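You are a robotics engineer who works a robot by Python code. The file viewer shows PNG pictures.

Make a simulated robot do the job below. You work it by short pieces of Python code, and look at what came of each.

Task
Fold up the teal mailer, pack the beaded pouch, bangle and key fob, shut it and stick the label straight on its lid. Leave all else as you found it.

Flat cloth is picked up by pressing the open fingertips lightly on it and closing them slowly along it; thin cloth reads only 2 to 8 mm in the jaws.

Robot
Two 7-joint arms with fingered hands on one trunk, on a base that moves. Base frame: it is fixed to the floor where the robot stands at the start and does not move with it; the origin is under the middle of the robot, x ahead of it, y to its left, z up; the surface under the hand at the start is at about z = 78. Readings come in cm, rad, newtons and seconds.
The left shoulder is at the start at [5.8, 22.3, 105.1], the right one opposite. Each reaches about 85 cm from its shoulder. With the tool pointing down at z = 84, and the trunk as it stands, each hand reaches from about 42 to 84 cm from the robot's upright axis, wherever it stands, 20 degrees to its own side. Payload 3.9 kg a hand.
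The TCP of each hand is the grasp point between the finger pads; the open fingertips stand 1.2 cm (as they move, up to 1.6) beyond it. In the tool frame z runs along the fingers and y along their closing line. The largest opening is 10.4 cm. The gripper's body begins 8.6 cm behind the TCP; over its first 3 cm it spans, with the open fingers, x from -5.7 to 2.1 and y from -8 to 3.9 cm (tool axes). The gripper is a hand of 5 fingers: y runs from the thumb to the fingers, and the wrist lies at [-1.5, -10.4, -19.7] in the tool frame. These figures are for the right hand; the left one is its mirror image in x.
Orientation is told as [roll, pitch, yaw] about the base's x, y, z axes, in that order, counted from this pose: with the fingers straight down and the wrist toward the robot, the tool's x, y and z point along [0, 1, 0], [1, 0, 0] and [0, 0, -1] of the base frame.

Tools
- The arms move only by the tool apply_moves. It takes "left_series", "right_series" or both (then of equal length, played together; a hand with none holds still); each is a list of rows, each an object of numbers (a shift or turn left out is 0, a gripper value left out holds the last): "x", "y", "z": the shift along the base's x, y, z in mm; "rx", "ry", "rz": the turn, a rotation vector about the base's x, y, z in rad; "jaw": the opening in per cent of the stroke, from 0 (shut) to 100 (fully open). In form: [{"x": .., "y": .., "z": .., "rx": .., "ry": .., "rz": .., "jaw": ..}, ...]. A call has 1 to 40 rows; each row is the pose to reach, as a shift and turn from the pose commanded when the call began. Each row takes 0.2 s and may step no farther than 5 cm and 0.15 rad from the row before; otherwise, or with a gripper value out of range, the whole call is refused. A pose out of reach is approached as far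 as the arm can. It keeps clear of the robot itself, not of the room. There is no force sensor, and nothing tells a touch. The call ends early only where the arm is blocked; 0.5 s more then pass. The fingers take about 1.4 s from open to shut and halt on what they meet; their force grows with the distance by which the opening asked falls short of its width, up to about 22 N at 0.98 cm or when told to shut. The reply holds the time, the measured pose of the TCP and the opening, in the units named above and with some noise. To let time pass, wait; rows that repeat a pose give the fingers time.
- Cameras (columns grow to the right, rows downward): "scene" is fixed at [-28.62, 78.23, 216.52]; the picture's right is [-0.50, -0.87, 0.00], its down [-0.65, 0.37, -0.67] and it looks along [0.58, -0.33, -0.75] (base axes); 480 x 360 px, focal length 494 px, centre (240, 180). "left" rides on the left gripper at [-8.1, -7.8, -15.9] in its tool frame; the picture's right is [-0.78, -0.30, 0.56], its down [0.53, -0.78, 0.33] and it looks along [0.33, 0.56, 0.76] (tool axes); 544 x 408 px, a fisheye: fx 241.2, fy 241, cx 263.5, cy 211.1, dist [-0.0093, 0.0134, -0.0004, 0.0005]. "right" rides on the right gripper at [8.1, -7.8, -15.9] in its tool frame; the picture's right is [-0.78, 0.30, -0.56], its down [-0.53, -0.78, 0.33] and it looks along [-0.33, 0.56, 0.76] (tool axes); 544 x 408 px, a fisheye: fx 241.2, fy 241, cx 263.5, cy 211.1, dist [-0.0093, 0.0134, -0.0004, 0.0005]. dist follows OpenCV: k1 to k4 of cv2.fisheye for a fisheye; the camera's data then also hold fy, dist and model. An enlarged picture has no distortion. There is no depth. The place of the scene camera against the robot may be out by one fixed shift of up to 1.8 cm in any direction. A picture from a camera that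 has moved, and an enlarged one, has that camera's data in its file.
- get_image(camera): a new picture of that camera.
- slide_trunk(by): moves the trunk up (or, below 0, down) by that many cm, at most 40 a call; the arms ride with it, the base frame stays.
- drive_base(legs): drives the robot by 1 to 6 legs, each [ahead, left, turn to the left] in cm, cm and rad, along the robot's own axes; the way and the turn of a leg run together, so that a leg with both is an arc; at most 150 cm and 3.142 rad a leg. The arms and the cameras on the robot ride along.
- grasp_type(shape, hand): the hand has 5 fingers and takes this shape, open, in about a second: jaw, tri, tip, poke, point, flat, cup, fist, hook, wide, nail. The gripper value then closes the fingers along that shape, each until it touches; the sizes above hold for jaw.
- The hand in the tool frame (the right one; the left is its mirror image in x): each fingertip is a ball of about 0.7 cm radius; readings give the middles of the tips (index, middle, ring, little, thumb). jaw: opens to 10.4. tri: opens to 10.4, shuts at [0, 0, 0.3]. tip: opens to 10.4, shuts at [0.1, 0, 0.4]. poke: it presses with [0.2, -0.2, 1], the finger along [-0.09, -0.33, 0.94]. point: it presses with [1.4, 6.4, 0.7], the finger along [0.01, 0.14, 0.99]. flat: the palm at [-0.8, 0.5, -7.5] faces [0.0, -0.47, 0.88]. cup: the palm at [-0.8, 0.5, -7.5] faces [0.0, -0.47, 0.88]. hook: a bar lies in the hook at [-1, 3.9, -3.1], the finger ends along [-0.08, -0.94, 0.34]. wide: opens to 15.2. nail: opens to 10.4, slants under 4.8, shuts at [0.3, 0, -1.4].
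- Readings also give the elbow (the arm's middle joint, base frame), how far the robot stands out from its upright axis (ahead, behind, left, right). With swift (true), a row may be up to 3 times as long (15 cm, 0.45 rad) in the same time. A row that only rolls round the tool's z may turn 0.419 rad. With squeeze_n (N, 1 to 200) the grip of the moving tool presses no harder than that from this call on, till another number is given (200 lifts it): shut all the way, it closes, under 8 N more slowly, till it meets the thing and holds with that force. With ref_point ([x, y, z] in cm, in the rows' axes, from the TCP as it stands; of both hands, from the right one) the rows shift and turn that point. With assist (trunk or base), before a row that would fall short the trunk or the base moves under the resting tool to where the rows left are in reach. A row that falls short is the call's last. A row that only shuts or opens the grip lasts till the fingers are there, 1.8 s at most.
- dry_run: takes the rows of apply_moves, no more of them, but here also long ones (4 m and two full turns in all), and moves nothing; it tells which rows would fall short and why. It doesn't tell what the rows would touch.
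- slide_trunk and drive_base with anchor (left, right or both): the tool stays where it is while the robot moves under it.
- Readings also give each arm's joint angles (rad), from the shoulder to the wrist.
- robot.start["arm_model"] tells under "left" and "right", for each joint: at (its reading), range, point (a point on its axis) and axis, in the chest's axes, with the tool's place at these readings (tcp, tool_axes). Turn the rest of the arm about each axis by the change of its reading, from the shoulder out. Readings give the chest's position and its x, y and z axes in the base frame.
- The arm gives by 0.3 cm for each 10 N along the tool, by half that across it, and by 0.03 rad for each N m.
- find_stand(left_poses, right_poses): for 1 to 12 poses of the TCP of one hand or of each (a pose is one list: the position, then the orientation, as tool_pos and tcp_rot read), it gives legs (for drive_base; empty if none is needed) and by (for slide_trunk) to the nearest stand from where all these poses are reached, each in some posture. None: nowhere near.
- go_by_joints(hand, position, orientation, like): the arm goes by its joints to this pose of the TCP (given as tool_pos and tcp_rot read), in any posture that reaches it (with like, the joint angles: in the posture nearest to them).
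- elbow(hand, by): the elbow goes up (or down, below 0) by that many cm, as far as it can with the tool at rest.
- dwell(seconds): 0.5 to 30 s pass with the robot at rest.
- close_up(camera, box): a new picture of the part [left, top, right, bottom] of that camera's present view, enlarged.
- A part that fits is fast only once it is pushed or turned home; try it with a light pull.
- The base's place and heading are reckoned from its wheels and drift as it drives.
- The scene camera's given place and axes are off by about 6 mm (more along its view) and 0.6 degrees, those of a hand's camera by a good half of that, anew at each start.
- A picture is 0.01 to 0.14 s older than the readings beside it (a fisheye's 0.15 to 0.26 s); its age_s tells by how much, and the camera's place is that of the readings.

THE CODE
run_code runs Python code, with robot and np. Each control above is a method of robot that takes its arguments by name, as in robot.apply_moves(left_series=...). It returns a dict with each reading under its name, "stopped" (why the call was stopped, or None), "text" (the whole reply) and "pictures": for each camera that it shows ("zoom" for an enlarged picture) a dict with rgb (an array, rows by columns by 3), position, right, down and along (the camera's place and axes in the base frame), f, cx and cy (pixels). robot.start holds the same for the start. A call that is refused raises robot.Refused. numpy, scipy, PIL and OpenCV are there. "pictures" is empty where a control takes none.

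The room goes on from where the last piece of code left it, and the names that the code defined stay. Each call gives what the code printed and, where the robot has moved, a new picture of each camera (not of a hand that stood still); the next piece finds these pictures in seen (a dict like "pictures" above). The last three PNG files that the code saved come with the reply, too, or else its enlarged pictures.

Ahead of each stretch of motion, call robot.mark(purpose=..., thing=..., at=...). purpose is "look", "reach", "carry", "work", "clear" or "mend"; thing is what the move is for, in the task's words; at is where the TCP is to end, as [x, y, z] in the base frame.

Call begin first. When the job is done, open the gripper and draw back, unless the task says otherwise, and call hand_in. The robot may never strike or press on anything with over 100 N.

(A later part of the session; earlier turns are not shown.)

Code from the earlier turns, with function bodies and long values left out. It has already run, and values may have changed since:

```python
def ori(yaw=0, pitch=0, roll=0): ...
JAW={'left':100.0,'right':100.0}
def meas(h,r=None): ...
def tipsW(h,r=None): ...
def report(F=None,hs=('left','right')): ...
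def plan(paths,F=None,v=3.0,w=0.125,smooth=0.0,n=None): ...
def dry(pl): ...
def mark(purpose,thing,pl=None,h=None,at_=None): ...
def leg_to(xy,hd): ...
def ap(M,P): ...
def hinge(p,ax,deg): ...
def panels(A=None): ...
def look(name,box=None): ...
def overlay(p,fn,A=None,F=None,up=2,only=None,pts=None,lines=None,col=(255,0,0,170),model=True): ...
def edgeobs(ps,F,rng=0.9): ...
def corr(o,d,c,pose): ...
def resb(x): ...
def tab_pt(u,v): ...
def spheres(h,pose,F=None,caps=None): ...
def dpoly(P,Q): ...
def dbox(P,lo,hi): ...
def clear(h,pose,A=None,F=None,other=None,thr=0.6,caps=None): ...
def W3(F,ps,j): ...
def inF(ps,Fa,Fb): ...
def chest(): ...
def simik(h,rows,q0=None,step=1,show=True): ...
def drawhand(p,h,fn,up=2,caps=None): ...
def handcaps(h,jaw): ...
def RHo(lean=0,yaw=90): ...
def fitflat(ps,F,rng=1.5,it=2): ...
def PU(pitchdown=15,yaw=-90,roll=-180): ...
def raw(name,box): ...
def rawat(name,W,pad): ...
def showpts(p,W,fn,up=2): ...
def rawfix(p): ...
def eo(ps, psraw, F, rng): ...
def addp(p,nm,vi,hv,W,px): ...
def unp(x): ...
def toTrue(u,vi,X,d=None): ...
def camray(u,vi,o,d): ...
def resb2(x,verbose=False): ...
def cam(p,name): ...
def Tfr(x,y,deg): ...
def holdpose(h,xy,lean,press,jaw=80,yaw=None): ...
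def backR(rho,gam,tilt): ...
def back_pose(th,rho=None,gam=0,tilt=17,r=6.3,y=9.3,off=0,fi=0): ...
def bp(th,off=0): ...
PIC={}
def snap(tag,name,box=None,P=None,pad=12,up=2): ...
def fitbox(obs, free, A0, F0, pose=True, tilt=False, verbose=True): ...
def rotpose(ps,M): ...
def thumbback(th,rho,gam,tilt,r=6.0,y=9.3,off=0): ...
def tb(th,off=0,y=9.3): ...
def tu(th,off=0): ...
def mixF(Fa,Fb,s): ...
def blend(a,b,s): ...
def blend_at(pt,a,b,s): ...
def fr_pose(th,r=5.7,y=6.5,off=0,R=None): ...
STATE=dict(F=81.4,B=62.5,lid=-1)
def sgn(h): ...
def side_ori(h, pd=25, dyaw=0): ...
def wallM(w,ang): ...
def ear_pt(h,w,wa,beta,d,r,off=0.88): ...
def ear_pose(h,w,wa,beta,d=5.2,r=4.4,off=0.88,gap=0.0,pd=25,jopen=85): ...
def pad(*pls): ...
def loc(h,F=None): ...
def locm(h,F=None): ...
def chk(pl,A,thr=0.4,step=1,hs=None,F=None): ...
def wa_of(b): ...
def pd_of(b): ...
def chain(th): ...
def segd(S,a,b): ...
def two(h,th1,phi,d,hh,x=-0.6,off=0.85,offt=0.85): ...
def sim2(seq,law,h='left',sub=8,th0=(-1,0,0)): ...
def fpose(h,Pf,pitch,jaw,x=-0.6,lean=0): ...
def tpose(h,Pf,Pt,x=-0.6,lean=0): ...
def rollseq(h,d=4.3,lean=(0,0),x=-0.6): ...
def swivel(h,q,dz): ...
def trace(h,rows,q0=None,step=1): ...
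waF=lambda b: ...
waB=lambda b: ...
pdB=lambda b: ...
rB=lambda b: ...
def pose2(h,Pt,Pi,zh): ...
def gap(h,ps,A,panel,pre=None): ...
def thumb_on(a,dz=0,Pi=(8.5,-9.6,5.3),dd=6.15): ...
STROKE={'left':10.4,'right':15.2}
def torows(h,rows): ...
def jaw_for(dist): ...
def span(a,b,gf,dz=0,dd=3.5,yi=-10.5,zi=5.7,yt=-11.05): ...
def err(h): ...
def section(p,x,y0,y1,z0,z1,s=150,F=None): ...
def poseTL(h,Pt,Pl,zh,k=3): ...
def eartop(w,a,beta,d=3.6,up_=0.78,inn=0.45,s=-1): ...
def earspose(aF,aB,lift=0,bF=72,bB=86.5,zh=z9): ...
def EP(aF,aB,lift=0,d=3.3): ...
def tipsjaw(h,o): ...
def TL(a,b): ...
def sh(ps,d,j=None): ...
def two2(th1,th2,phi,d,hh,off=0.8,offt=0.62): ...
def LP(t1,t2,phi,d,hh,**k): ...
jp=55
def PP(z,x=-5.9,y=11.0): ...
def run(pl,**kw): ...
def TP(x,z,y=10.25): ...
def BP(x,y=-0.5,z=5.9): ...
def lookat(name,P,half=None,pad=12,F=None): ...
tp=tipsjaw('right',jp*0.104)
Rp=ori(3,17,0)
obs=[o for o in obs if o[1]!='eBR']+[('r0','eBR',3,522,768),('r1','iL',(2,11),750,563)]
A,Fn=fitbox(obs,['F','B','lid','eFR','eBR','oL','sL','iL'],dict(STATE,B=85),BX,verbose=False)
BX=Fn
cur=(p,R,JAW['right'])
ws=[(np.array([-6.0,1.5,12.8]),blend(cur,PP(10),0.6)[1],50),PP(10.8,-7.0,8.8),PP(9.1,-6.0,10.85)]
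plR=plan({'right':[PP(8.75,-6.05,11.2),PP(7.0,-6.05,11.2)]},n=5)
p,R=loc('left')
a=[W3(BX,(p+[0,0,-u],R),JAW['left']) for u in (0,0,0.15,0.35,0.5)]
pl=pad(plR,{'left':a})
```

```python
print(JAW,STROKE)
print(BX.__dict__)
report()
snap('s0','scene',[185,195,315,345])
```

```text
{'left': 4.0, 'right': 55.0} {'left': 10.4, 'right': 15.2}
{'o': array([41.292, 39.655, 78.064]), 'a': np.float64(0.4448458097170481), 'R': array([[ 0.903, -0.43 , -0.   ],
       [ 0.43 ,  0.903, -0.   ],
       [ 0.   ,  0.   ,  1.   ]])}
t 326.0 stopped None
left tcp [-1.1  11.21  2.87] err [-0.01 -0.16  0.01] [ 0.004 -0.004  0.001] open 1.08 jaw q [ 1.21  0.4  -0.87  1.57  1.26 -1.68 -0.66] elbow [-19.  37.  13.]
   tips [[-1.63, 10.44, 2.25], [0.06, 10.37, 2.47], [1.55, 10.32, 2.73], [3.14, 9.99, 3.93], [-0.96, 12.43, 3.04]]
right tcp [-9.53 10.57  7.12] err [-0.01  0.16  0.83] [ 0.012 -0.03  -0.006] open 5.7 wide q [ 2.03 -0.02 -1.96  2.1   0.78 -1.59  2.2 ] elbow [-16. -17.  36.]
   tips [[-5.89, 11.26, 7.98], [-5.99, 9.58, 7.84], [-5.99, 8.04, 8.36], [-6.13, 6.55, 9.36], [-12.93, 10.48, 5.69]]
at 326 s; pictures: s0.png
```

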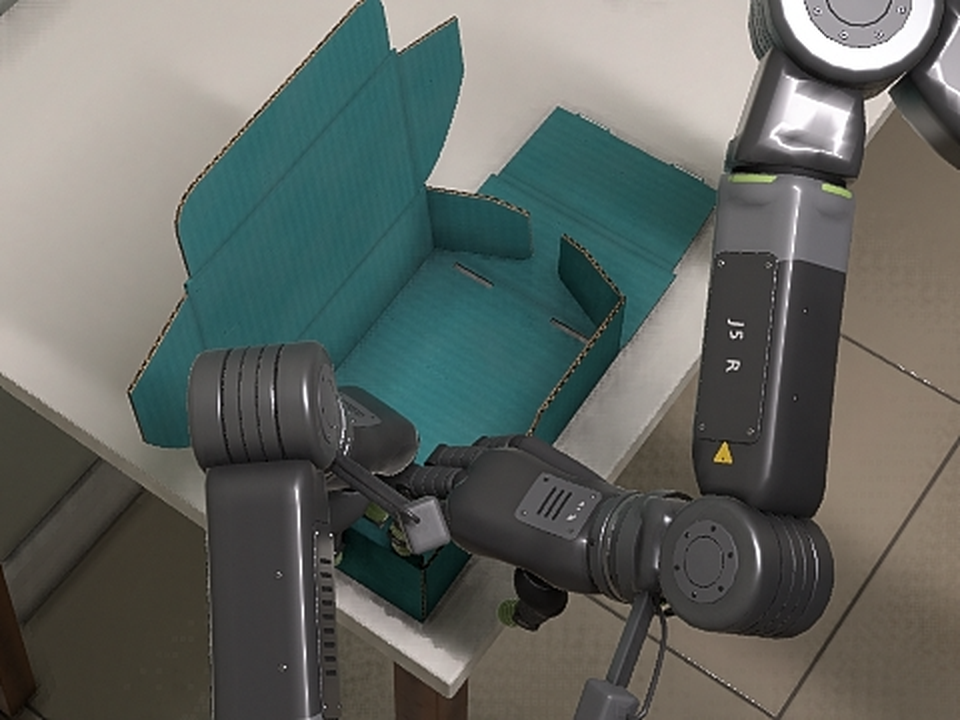

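```python
import inspect
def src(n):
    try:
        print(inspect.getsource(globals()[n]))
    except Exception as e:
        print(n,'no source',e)
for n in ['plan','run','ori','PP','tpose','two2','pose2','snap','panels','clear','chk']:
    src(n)
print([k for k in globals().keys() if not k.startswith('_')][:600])
```

```text
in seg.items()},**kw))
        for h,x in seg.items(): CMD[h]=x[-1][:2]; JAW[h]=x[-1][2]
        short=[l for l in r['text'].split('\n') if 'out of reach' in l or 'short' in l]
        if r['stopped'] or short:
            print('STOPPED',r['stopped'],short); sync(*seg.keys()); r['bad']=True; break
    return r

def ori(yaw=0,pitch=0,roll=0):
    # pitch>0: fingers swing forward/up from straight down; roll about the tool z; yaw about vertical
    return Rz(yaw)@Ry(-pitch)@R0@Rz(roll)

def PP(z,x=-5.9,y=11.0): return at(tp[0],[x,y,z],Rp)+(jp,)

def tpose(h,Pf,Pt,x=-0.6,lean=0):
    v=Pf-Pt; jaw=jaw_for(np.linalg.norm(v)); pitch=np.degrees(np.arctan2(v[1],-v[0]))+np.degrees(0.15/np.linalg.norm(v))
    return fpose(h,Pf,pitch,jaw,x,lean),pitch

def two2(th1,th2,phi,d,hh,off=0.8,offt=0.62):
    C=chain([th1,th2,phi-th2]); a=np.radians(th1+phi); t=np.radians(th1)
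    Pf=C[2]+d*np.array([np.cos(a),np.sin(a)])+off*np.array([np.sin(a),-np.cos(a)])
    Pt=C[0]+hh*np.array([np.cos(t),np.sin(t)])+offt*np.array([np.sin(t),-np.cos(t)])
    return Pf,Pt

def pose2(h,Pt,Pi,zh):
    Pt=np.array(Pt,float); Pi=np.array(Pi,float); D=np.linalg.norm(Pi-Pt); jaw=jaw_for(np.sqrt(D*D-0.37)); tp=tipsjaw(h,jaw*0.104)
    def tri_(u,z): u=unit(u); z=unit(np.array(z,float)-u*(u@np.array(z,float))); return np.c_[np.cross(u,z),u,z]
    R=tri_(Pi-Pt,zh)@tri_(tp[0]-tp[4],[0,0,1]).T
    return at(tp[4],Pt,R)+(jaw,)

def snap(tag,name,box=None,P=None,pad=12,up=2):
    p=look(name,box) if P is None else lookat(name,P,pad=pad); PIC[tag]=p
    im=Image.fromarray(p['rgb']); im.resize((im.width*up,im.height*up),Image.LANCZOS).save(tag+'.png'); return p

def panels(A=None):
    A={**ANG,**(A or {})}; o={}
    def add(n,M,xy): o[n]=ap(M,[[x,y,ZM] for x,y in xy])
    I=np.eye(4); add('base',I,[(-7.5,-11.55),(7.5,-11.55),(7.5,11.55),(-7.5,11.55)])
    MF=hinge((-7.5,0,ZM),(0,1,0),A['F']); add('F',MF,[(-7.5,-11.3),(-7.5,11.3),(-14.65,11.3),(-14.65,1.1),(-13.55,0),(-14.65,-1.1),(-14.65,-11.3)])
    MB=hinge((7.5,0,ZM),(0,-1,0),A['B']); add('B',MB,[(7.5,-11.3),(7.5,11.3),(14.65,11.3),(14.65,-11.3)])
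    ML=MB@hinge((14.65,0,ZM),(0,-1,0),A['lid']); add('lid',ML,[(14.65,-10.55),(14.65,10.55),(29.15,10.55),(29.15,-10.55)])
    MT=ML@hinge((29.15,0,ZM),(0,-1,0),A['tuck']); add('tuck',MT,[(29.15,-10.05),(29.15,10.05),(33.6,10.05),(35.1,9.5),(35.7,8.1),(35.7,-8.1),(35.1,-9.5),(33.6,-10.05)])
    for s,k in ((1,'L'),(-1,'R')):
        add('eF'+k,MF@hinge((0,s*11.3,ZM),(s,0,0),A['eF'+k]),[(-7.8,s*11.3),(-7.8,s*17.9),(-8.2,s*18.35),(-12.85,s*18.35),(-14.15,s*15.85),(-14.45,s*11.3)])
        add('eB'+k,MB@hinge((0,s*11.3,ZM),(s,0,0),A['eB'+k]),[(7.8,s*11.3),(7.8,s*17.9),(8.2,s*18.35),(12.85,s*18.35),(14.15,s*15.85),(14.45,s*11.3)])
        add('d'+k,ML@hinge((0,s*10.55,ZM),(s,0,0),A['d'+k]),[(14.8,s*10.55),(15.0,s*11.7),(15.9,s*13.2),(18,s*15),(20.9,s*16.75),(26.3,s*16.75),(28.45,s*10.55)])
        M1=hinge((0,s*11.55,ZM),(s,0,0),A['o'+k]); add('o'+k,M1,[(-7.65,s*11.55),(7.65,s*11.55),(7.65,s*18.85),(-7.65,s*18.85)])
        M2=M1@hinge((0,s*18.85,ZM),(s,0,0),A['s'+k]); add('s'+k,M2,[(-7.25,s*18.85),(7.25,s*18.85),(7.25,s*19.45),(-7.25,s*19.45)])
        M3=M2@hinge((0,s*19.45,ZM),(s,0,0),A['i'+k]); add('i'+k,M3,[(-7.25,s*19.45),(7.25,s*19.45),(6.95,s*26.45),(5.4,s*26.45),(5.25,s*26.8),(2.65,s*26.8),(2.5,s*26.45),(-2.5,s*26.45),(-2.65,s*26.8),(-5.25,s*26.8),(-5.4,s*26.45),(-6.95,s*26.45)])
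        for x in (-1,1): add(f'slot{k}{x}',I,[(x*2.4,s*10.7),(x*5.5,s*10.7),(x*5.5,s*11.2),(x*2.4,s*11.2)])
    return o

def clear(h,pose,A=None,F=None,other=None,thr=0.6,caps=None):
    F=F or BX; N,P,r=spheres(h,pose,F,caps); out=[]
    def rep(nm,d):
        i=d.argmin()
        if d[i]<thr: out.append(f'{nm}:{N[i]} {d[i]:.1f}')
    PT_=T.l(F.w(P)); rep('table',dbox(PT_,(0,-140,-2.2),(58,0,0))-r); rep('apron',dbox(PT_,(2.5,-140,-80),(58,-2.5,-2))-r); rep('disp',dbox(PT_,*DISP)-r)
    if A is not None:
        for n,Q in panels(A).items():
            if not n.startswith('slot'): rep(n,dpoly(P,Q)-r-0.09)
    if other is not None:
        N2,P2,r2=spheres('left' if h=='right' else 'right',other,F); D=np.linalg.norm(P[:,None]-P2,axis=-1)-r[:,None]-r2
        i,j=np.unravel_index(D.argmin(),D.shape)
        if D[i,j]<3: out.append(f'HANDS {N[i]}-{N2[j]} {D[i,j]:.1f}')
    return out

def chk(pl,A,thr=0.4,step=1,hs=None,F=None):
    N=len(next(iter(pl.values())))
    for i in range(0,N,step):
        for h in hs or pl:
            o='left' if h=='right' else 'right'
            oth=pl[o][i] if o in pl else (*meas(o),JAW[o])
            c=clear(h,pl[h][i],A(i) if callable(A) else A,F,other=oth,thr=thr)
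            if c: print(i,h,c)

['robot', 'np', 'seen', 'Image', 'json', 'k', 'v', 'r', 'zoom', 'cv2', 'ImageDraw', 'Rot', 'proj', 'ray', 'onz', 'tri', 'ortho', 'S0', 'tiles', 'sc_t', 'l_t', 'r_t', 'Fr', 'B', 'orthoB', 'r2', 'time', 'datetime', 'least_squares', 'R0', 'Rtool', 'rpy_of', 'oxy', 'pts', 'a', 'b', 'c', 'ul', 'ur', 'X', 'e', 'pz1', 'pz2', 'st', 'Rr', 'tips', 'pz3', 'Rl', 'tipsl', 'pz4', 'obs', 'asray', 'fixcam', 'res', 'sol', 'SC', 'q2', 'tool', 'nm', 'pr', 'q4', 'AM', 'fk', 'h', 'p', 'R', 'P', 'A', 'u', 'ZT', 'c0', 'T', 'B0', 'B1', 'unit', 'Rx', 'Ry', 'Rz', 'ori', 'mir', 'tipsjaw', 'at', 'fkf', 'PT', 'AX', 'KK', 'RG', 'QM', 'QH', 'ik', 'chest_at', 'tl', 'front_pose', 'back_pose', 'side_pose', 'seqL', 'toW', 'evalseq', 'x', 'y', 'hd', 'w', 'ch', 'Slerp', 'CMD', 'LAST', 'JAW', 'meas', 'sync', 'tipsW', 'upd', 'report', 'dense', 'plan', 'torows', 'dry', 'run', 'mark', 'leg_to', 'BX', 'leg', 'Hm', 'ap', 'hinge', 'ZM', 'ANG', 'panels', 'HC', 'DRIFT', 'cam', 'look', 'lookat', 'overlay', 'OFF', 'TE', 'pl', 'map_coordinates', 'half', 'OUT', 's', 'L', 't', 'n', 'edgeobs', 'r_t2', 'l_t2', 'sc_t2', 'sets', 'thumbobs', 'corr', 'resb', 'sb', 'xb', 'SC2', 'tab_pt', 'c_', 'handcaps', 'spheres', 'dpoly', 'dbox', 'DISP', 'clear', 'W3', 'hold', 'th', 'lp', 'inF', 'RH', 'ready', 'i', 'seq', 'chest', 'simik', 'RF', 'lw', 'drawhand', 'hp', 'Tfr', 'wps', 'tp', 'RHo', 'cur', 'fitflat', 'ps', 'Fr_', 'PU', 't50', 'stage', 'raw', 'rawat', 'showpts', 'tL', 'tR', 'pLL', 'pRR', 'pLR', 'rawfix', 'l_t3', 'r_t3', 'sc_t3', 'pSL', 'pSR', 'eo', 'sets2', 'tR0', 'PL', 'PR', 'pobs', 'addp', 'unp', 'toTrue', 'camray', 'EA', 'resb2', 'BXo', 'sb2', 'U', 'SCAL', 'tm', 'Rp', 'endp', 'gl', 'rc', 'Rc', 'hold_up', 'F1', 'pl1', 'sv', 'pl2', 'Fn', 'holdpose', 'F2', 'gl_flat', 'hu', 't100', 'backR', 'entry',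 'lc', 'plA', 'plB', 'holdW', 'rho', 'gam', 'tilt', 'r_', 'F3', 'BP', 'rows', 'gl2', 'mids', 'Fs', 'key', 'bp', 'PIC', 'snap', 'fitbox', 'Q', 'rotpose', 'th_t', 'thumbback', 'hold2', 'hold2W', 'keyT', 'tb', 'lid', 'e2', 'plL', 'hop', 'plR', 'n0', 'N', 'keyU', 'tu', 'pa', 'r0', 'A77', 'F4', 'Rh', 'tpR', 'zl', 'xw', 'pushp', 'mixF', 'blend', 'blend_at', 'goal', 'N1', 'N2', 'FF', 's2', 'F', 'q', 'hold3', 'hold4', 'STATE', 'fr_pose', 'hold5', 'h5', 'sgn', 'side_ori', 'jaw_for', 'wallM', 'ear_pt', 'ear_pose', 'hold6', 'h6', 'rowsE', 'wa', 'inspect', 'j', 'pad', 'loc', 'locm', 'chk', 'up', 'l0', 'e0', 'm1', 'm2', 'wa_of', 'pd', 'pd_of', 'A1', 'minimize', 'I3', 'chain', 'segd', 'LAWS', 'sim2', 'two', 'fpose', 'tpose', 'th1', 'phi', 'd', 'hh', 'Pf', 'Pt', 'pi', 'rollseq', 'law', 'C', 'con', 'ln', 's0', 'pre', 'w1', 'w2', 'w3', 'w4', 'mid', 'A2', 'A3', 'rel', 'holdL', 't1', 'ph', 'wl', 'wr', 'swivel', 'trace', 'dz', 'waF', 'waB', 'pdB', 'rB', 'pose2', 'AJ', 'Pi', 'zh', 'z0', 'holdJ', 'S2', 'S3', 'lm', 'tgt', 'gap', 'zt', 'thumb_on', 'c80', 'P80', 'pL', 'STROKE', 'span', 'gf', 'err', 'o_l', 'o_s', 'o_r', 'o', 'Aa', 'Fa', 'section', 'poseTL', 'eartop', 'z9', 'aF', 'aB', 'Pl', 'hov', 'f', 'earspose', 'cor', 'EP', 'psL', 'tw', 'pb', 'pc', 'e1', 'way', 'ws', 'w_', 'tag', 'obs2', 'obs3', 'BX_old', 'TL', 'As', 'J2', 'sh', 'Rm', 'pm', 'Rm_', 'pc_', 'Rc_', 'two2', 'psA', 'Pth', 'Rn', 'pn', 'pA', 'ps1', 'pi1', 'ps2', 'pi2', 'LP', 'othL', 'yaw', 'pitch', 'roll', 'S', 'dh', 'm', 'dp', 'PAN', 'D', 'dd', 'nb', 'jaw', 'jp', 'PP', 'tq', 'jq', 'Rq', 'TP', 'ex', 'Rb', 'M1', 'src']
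at 326 s; pictures: none, as the robot has not moved
```

```python
print(STATE)
A={**STATE,'F':88.6,'B':85,'eFR':65,'eBR':64,'oL':90,'sL':90,'iL':90,'eFL':90,'eBL':90}
STATE.update(A)
print(jp, Rp.round(2), tp.round(2))
p0=PP(9.3,-6.05,11.2)
p1=sh(p0,(0.3,-7,1.5))
p2=(np.array([0,-4,13.5]),ori(62,18,0),55)
p1b=(np.array([-6.5,0,13.3]),ori(25,17,0),55)
pl=plan({'right':[p0+(1.2,),p1,p1b,p2]},smooth=0.8)
print(len(pl['right']))
dry(pl); trace('right',pl['right'],step=3)
# collision model is for 'jaw' shape: use equivalent opening
pl_eq={'right':[(p,R,55*15.2/10.4) for p,R,j in pl['right']]}
chk(pl_eq,A,thr=0.6)
```

```text
{'F': np.float64(88.60514004168773), 'B': np.float64(84.62451603147409), 'lid': np.float64(0.48826853396602804), 'eFL': 90, 'eBL': 90, 'oL': np.float64(90.01716973768416), 'sL': np.float64(78.57088997944507), 'iL': np.float64(100.559112919005), 'eFR': np.float64(65.42630769844297), 'eBR': np.float64(64.4112537937776)}
55 [[-0.05  0.95  0.29]
 [ 1.    0.05  0.02]
 [ 0.    0.29 -0.96]] [[ 0.6   3.56  0.34]
 [-1.1   3.56  0.4 ]
 [-2.76  3.66  0.  ]
 [-4.26  3.58 -1.17]
 [ 0.   -3.63  0.24]]
14
dry 14 every row is in reach
right fingertips at the last pose, as now bent (base frame): [[42.7, 39.8, 92.3], [44.3, 39.5, 92.2], [45.9, 39.4, 92.6], [47.4, 39.2, 93.8], [42.8, 32.8, 90.1]]
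0 0.0 [ 2.01 -0.   -1.93  2.08  0.8  -1.59  2.15] el [-16. -18.  36.] wr [-25.   8.  23.] 35.0
3 0.0 [ 2.02  0.17 -1.88  2.21  0.79 -1.61  2.07] el [-16. -23.  36.] wr [-25.   4.  25.] 32.0
6 0.0 [ 2.04  0.52 -1.85  2.32  0.71 -1.3   1.71] el [-19. -34.  36.] wr [-22.  -5.  28.] 29.0
9 0.0 [ 2.    0.79 -1.82  2.2   0.87 -0.8   1.11] el [-24. -41.  33.] wr [-16. -12.  29.] 32.0
12 0.0 [ 1.98  0.85 -1.84  1.91  1.7  -0.49 -0.  ] el [-25. -43.  33.] wr [ -8. -18.  29.] 40.0
13 0.0 [ 1.9   0.85 -1.74  1.85  1.83 -0.55 -0.2 ] el [-25. -43.  31.] wr [ -6. -19.  29.] 41.0
0 right ['eFL:f0d 0.2', 'oL:f0d -0.2', 'sL:f0d -0.2', 'iL:f0d -0.2', 'HANDS f2d-palm0 0.1']
1 right ['HANDS f2d-palm0 -0.2']
2 right ['HANDS f1d-palm0 -0.2']
3 right ['HANDS f0d-palm0 0.0']
4 right ['HANDS f0d-palm0 1.3']
5 right ['HANDS f0d-palm0 2.3']
at 326 s; pictures: scene
```

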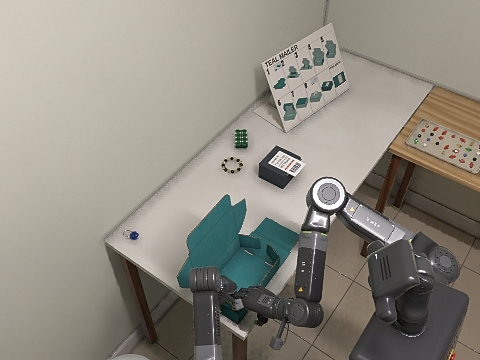

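```python
p0=PP(8.8,-6.5,11.2)
p1=sh(p0,(-0.8,-5,0.8))
p1b=(np.array([-7.5,-1,12.5]),ori(25,17,0),55)
pl=plan({'right':[p0+(1.2,),p1,p1b,p2]},smooth=0.8)
pl_eq={'right':[(p,R,55*15.2/10.4) for p,R,j in pl['right']]}
chk(pl_eq,A,thr=0.6)
print(len(pl['right']))
```

```text
0 right ['eFL:f0d 0.2', 'oL:f0d -0.2', 'sL:f0d -0.3', 'iL:f0d -0.2', 'HANDS f2d-palm0 0.3']
1 right ['HANDS f2d-palm0 0.2']
2 right ['HANDS f1d-palm0 0.7']
3 right ['HANDS f0d-palm0 1.0']
4 right ['HANDS f0d-palm0 1.7']
5 right ['HANDS f0d-palm0 3.0']
13
at 326 s; pictures: none, as the robot has not moved
```

```python
plA=plan({'right':[p0]},v=1.0)
mark('clear','left side wall of the teal mailer',plA)
r=run(plA); report()
snap('a_r','right',P=[(-7.5,11.3,7.6),(0,11.3,7.6),(-7.5,11.3,5),(-4,10,5)])
snap('a_l','left',P=[(-7.5,11.3,7.6),(7.5,11.3,7.6),(-7.5,11.3,0),(7.5,11.3,0)])
snap('a_s','scene',[195,255,275,335])
```

```text
t 327.3 stopped None
left tcp [-1.04 11.29  2.87] err [ 0.04 -0.07  0.01] [ 0.003 -0.002 -0.002] open 1.09 jaw q [ 1.21  0.4  -0.87  1.58  1.26 -1.68 -0.66] elbow [-19.  37.  13.]
   tips [[-1.58, 10.53, 2.25], [0.11, 10.45, 2.47], [1.6, 10.46, 2.78], [3.19, 10.06, 3.93], [-1.03, 12.5, 3.02]]
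right tcp [-9.74 10.4   8.03] err [ 0.22 -0.02 -0.06] [ 0.002  0.003 -0.004] open 5.53 wide q [ 2.05  0.   -1.92  2.11  0.84 -1.58  2.16] elbow [-16. -18.  37.]
   tips [[-6.37, 11.26, 8.64], [-6.18, 9.42, 8.65], [-6.17, 7.89, 9.18], [-6.27, 6.4, 10.2], [-13.19, 10.29, 6.71]]
at 327 s; pictures: scene, right, a_r.png, a_l.png, a_s.png
```

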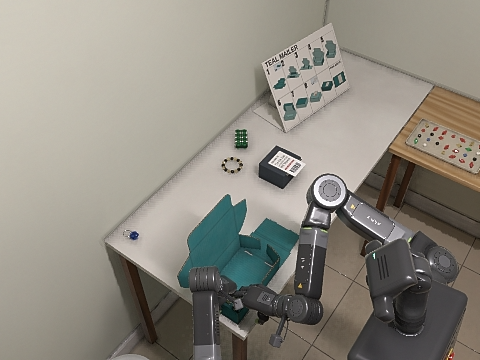

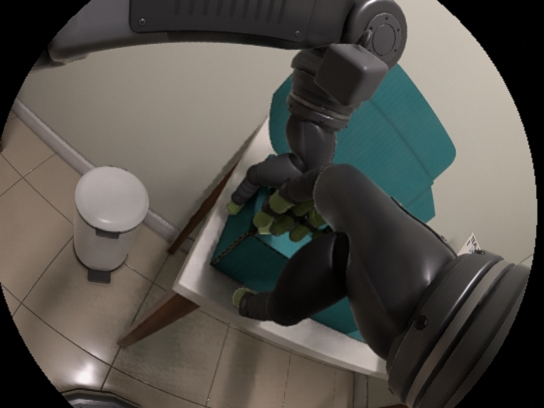

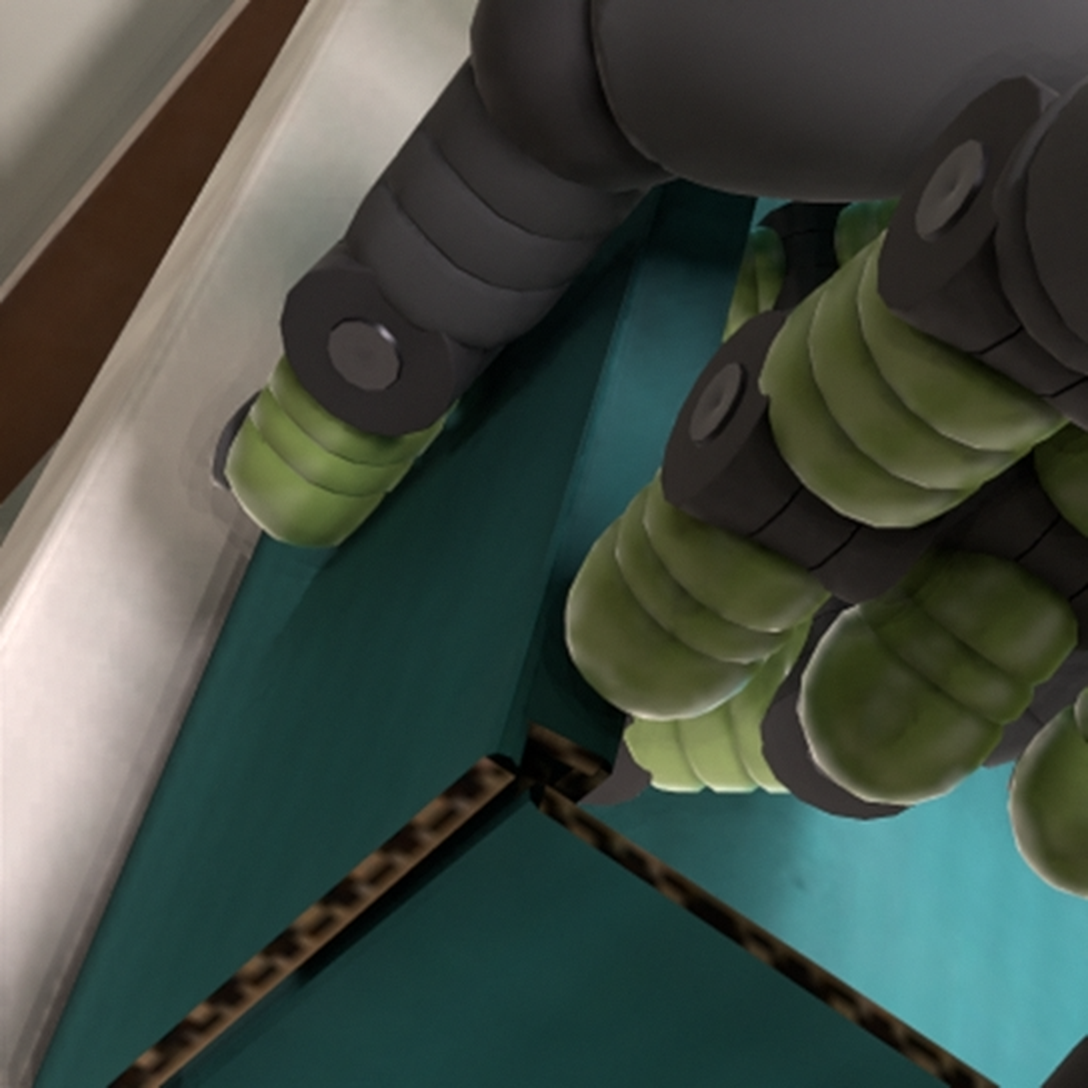

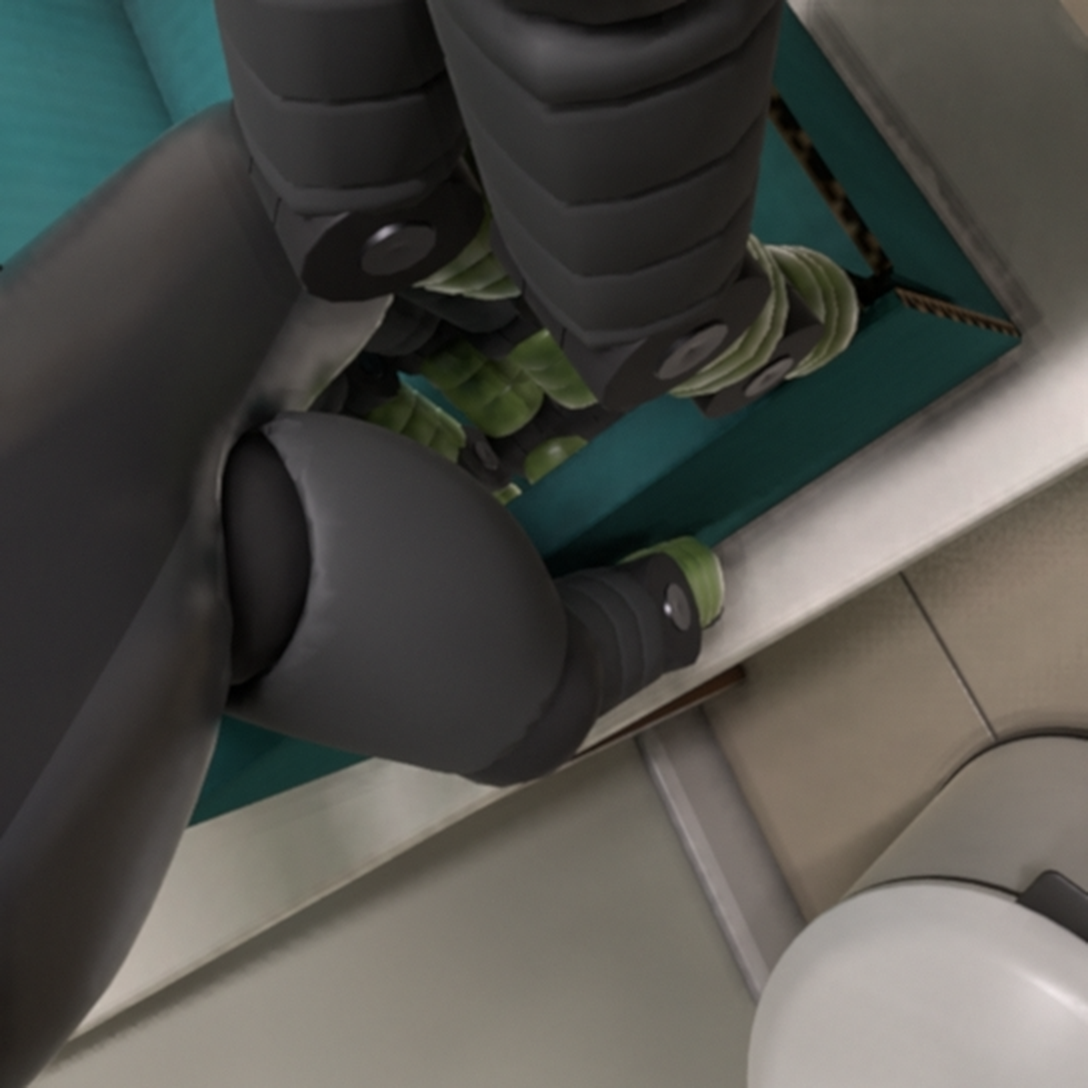

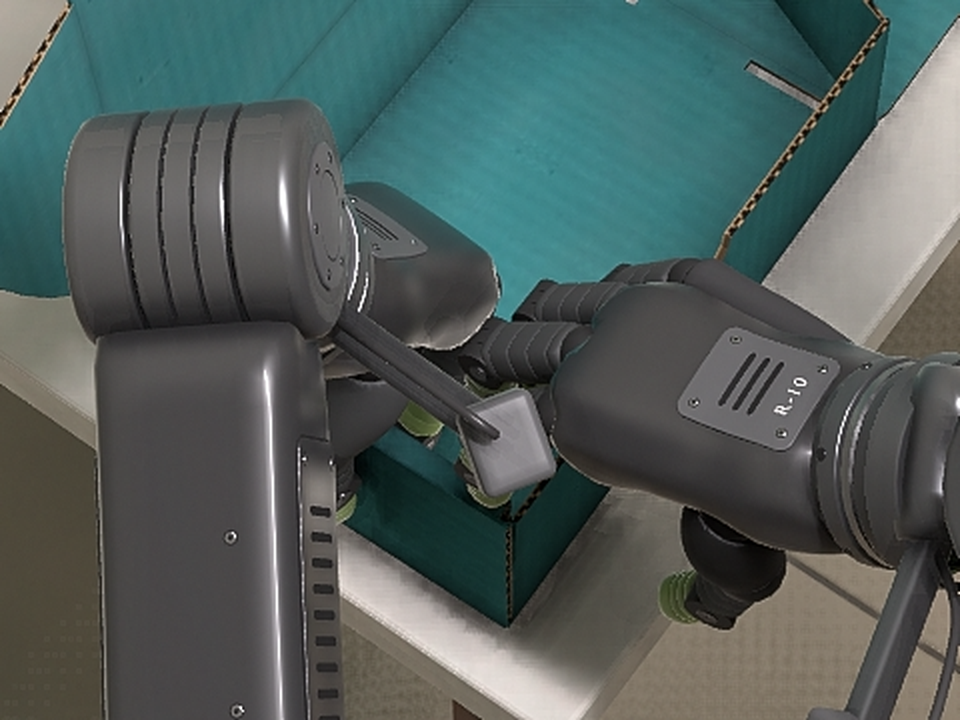

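```python
p=snap('a_r','right',P=[(-7.5,12.2,8.3),(-7.5,10,8.3),(-7.5,12.2,6.3),(-7.5,10,6.3)])
print(BX.l(p['position']).round(1))
im=section(p,-7.3,9.8,12.8,6.0,8.6,s=300); im.save('sec.png')
```

```text
[-22.   17.7  20.7]
at 327 s; pictures: a_r.png, sec.png
```

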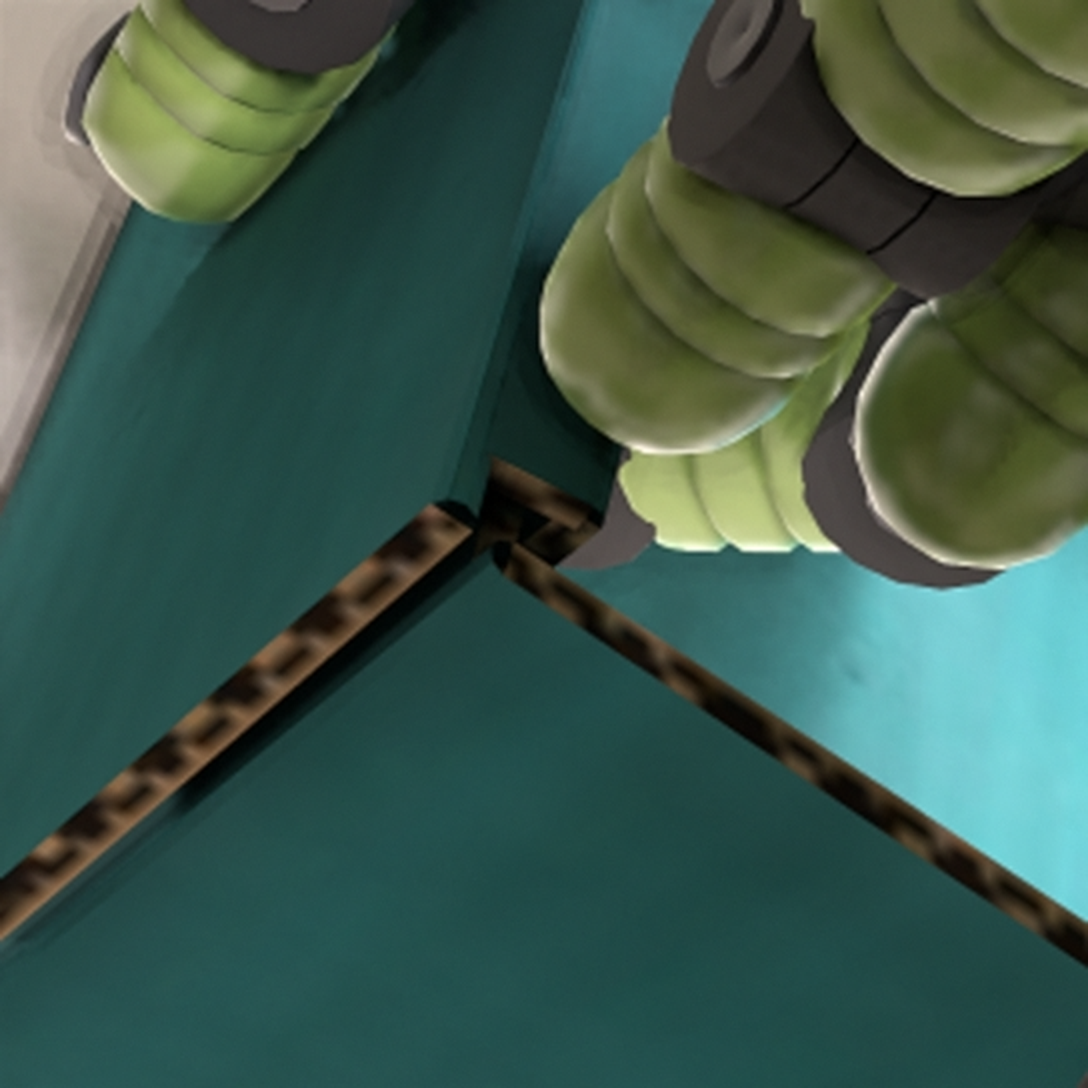

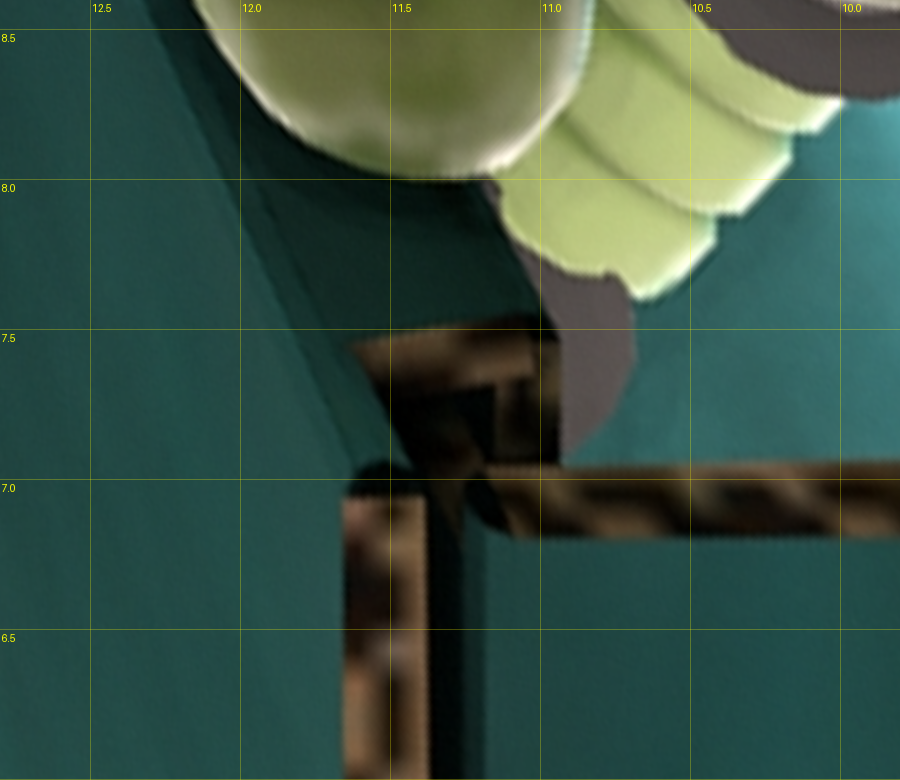

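```python
lp=loc('left')
pl=plan({'left':[(lp[0]+np.array([0,-0.15,0]),lp[1],18)]},n=3)
mark('work','left inner wall of the teal mailer (check the lock)',pl)
r=run(pl); report()
p=snap('a_r','right',P=[(-7.5,12.2,8.3),(-7.5,10,8.3),(-7.5,12.2,6.3),(-7.5,10,6.3)])
im=section(p,-7.3,9.8,12.8,6.0,8.6,s=300); im.save('sec.png')
snap('a_s','scene',[195,255,275,335])
```

```text
t 328.8 stopped None
left tcp [-1.   11.34  2.71] err [ 0.09  0.12 -0.15] [0.003 0.001 0.001] open 1.6 jaw q [ 1.21  0.4  -0.87  1.57  1.26 -1.68 -0.66] elbow [-19.  37.  13.]
   tips [[-1.58, 9.87, 1.86], [0.13, 9.83, 1.92], [1.71, 9.57, 2.31], [3.23, 9.15, 3.49], [-1.02, 13.04, 2.85]]
right tcp [-9.74 10.4   8.03] err [ 0.22 -0.02 -0.06] [ 0.004  0.006 -0.002] open 5.58 wide q [ 2.05  0.   -1.92  2.11  0.84 -1.58  2.16] elbow [-16. -18.  37.]
   tips [[-6.37, 11.23, 8.64], [-6.18, 9.43, 8.63], [-6.16, 7.89, 9.16], [-6.25, 6.4, 10.18], [-13.19, 10.28, 6.72]]
at 329 s; pictures: scene, left, a_r.png, sec.png, a_s.png
```

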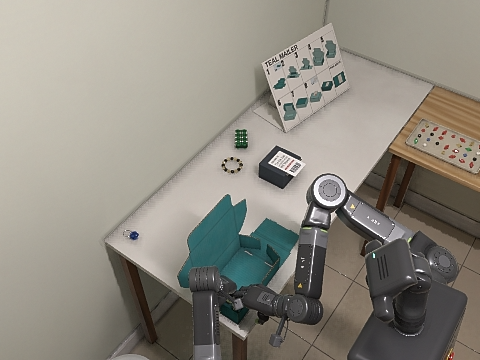

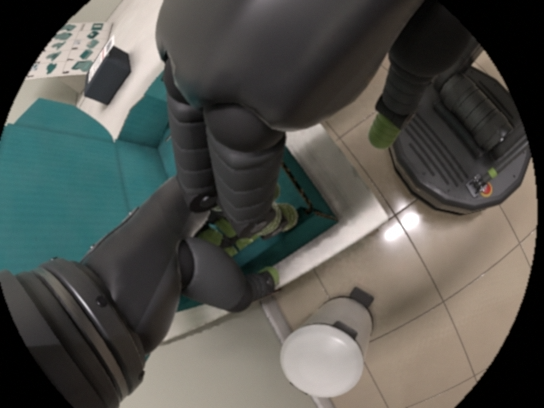

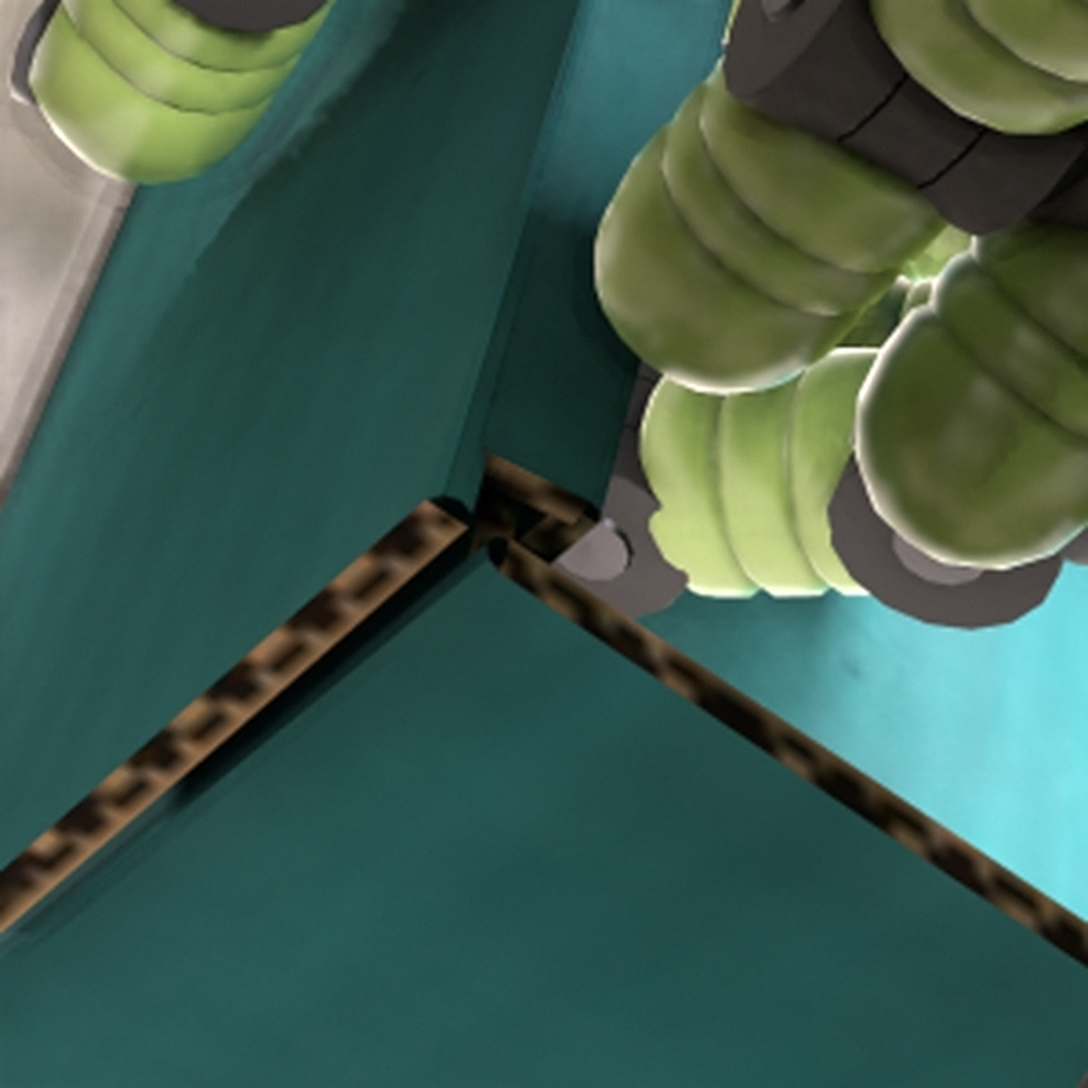

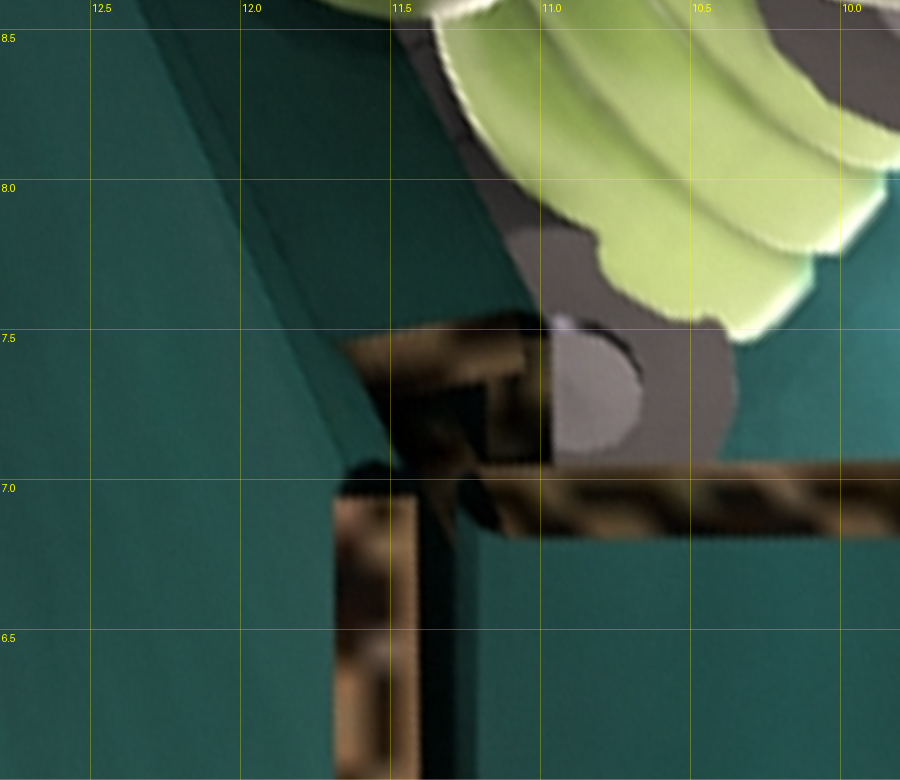

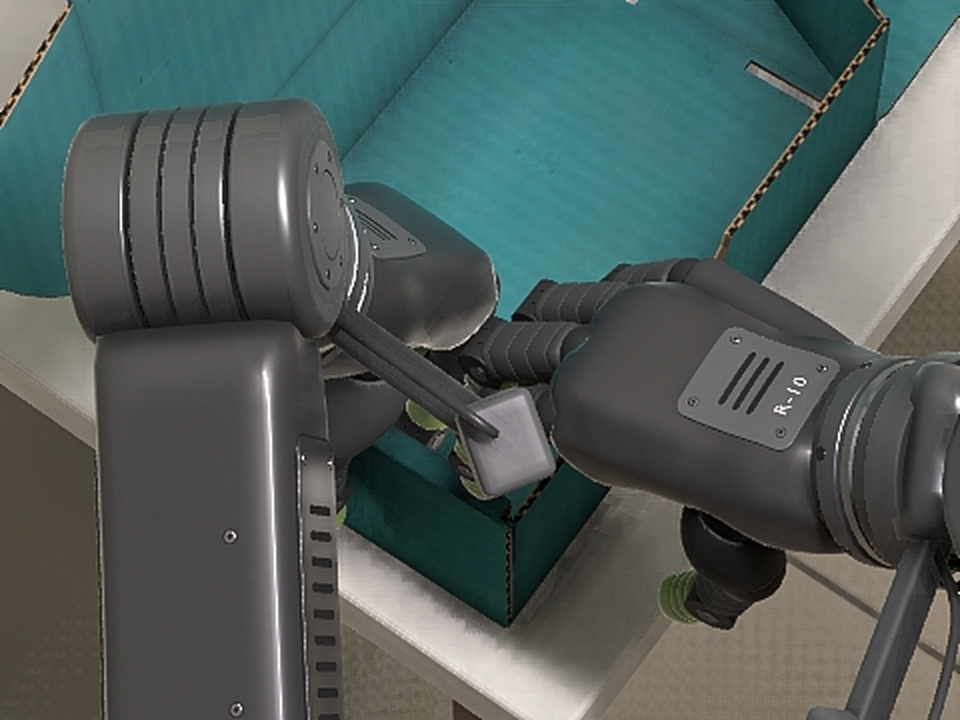

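```python
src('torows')
p,R=meas('right'); print((tipsW('right')-p)@R if tipsW('right').shape==(5,3) else None); print(tipsjaw('right',5.58))
p=snap('s0','scene',[185,195,315,345])
overlay(p,'s0o.png',STATE)
```

```text
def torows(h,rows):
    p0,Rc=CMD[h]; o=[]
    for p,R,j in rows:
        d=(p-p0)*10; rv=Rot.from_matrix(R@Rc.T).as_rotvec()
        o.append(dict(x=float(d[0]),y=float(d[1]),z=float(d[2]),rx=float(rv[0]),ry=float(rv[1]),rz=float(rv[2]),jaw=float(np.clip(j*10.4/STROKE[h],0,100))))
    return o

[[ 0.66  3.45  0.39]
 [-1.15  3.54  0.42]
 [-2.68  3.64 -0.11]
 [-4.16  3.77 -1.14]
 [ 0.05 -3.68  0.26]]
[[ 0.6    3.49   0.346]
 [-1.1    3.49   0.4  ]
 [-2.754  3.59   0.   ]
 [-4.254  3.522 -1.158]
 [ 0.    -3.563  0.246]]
at 329 s; pictures: s0.png, s0o.png
```

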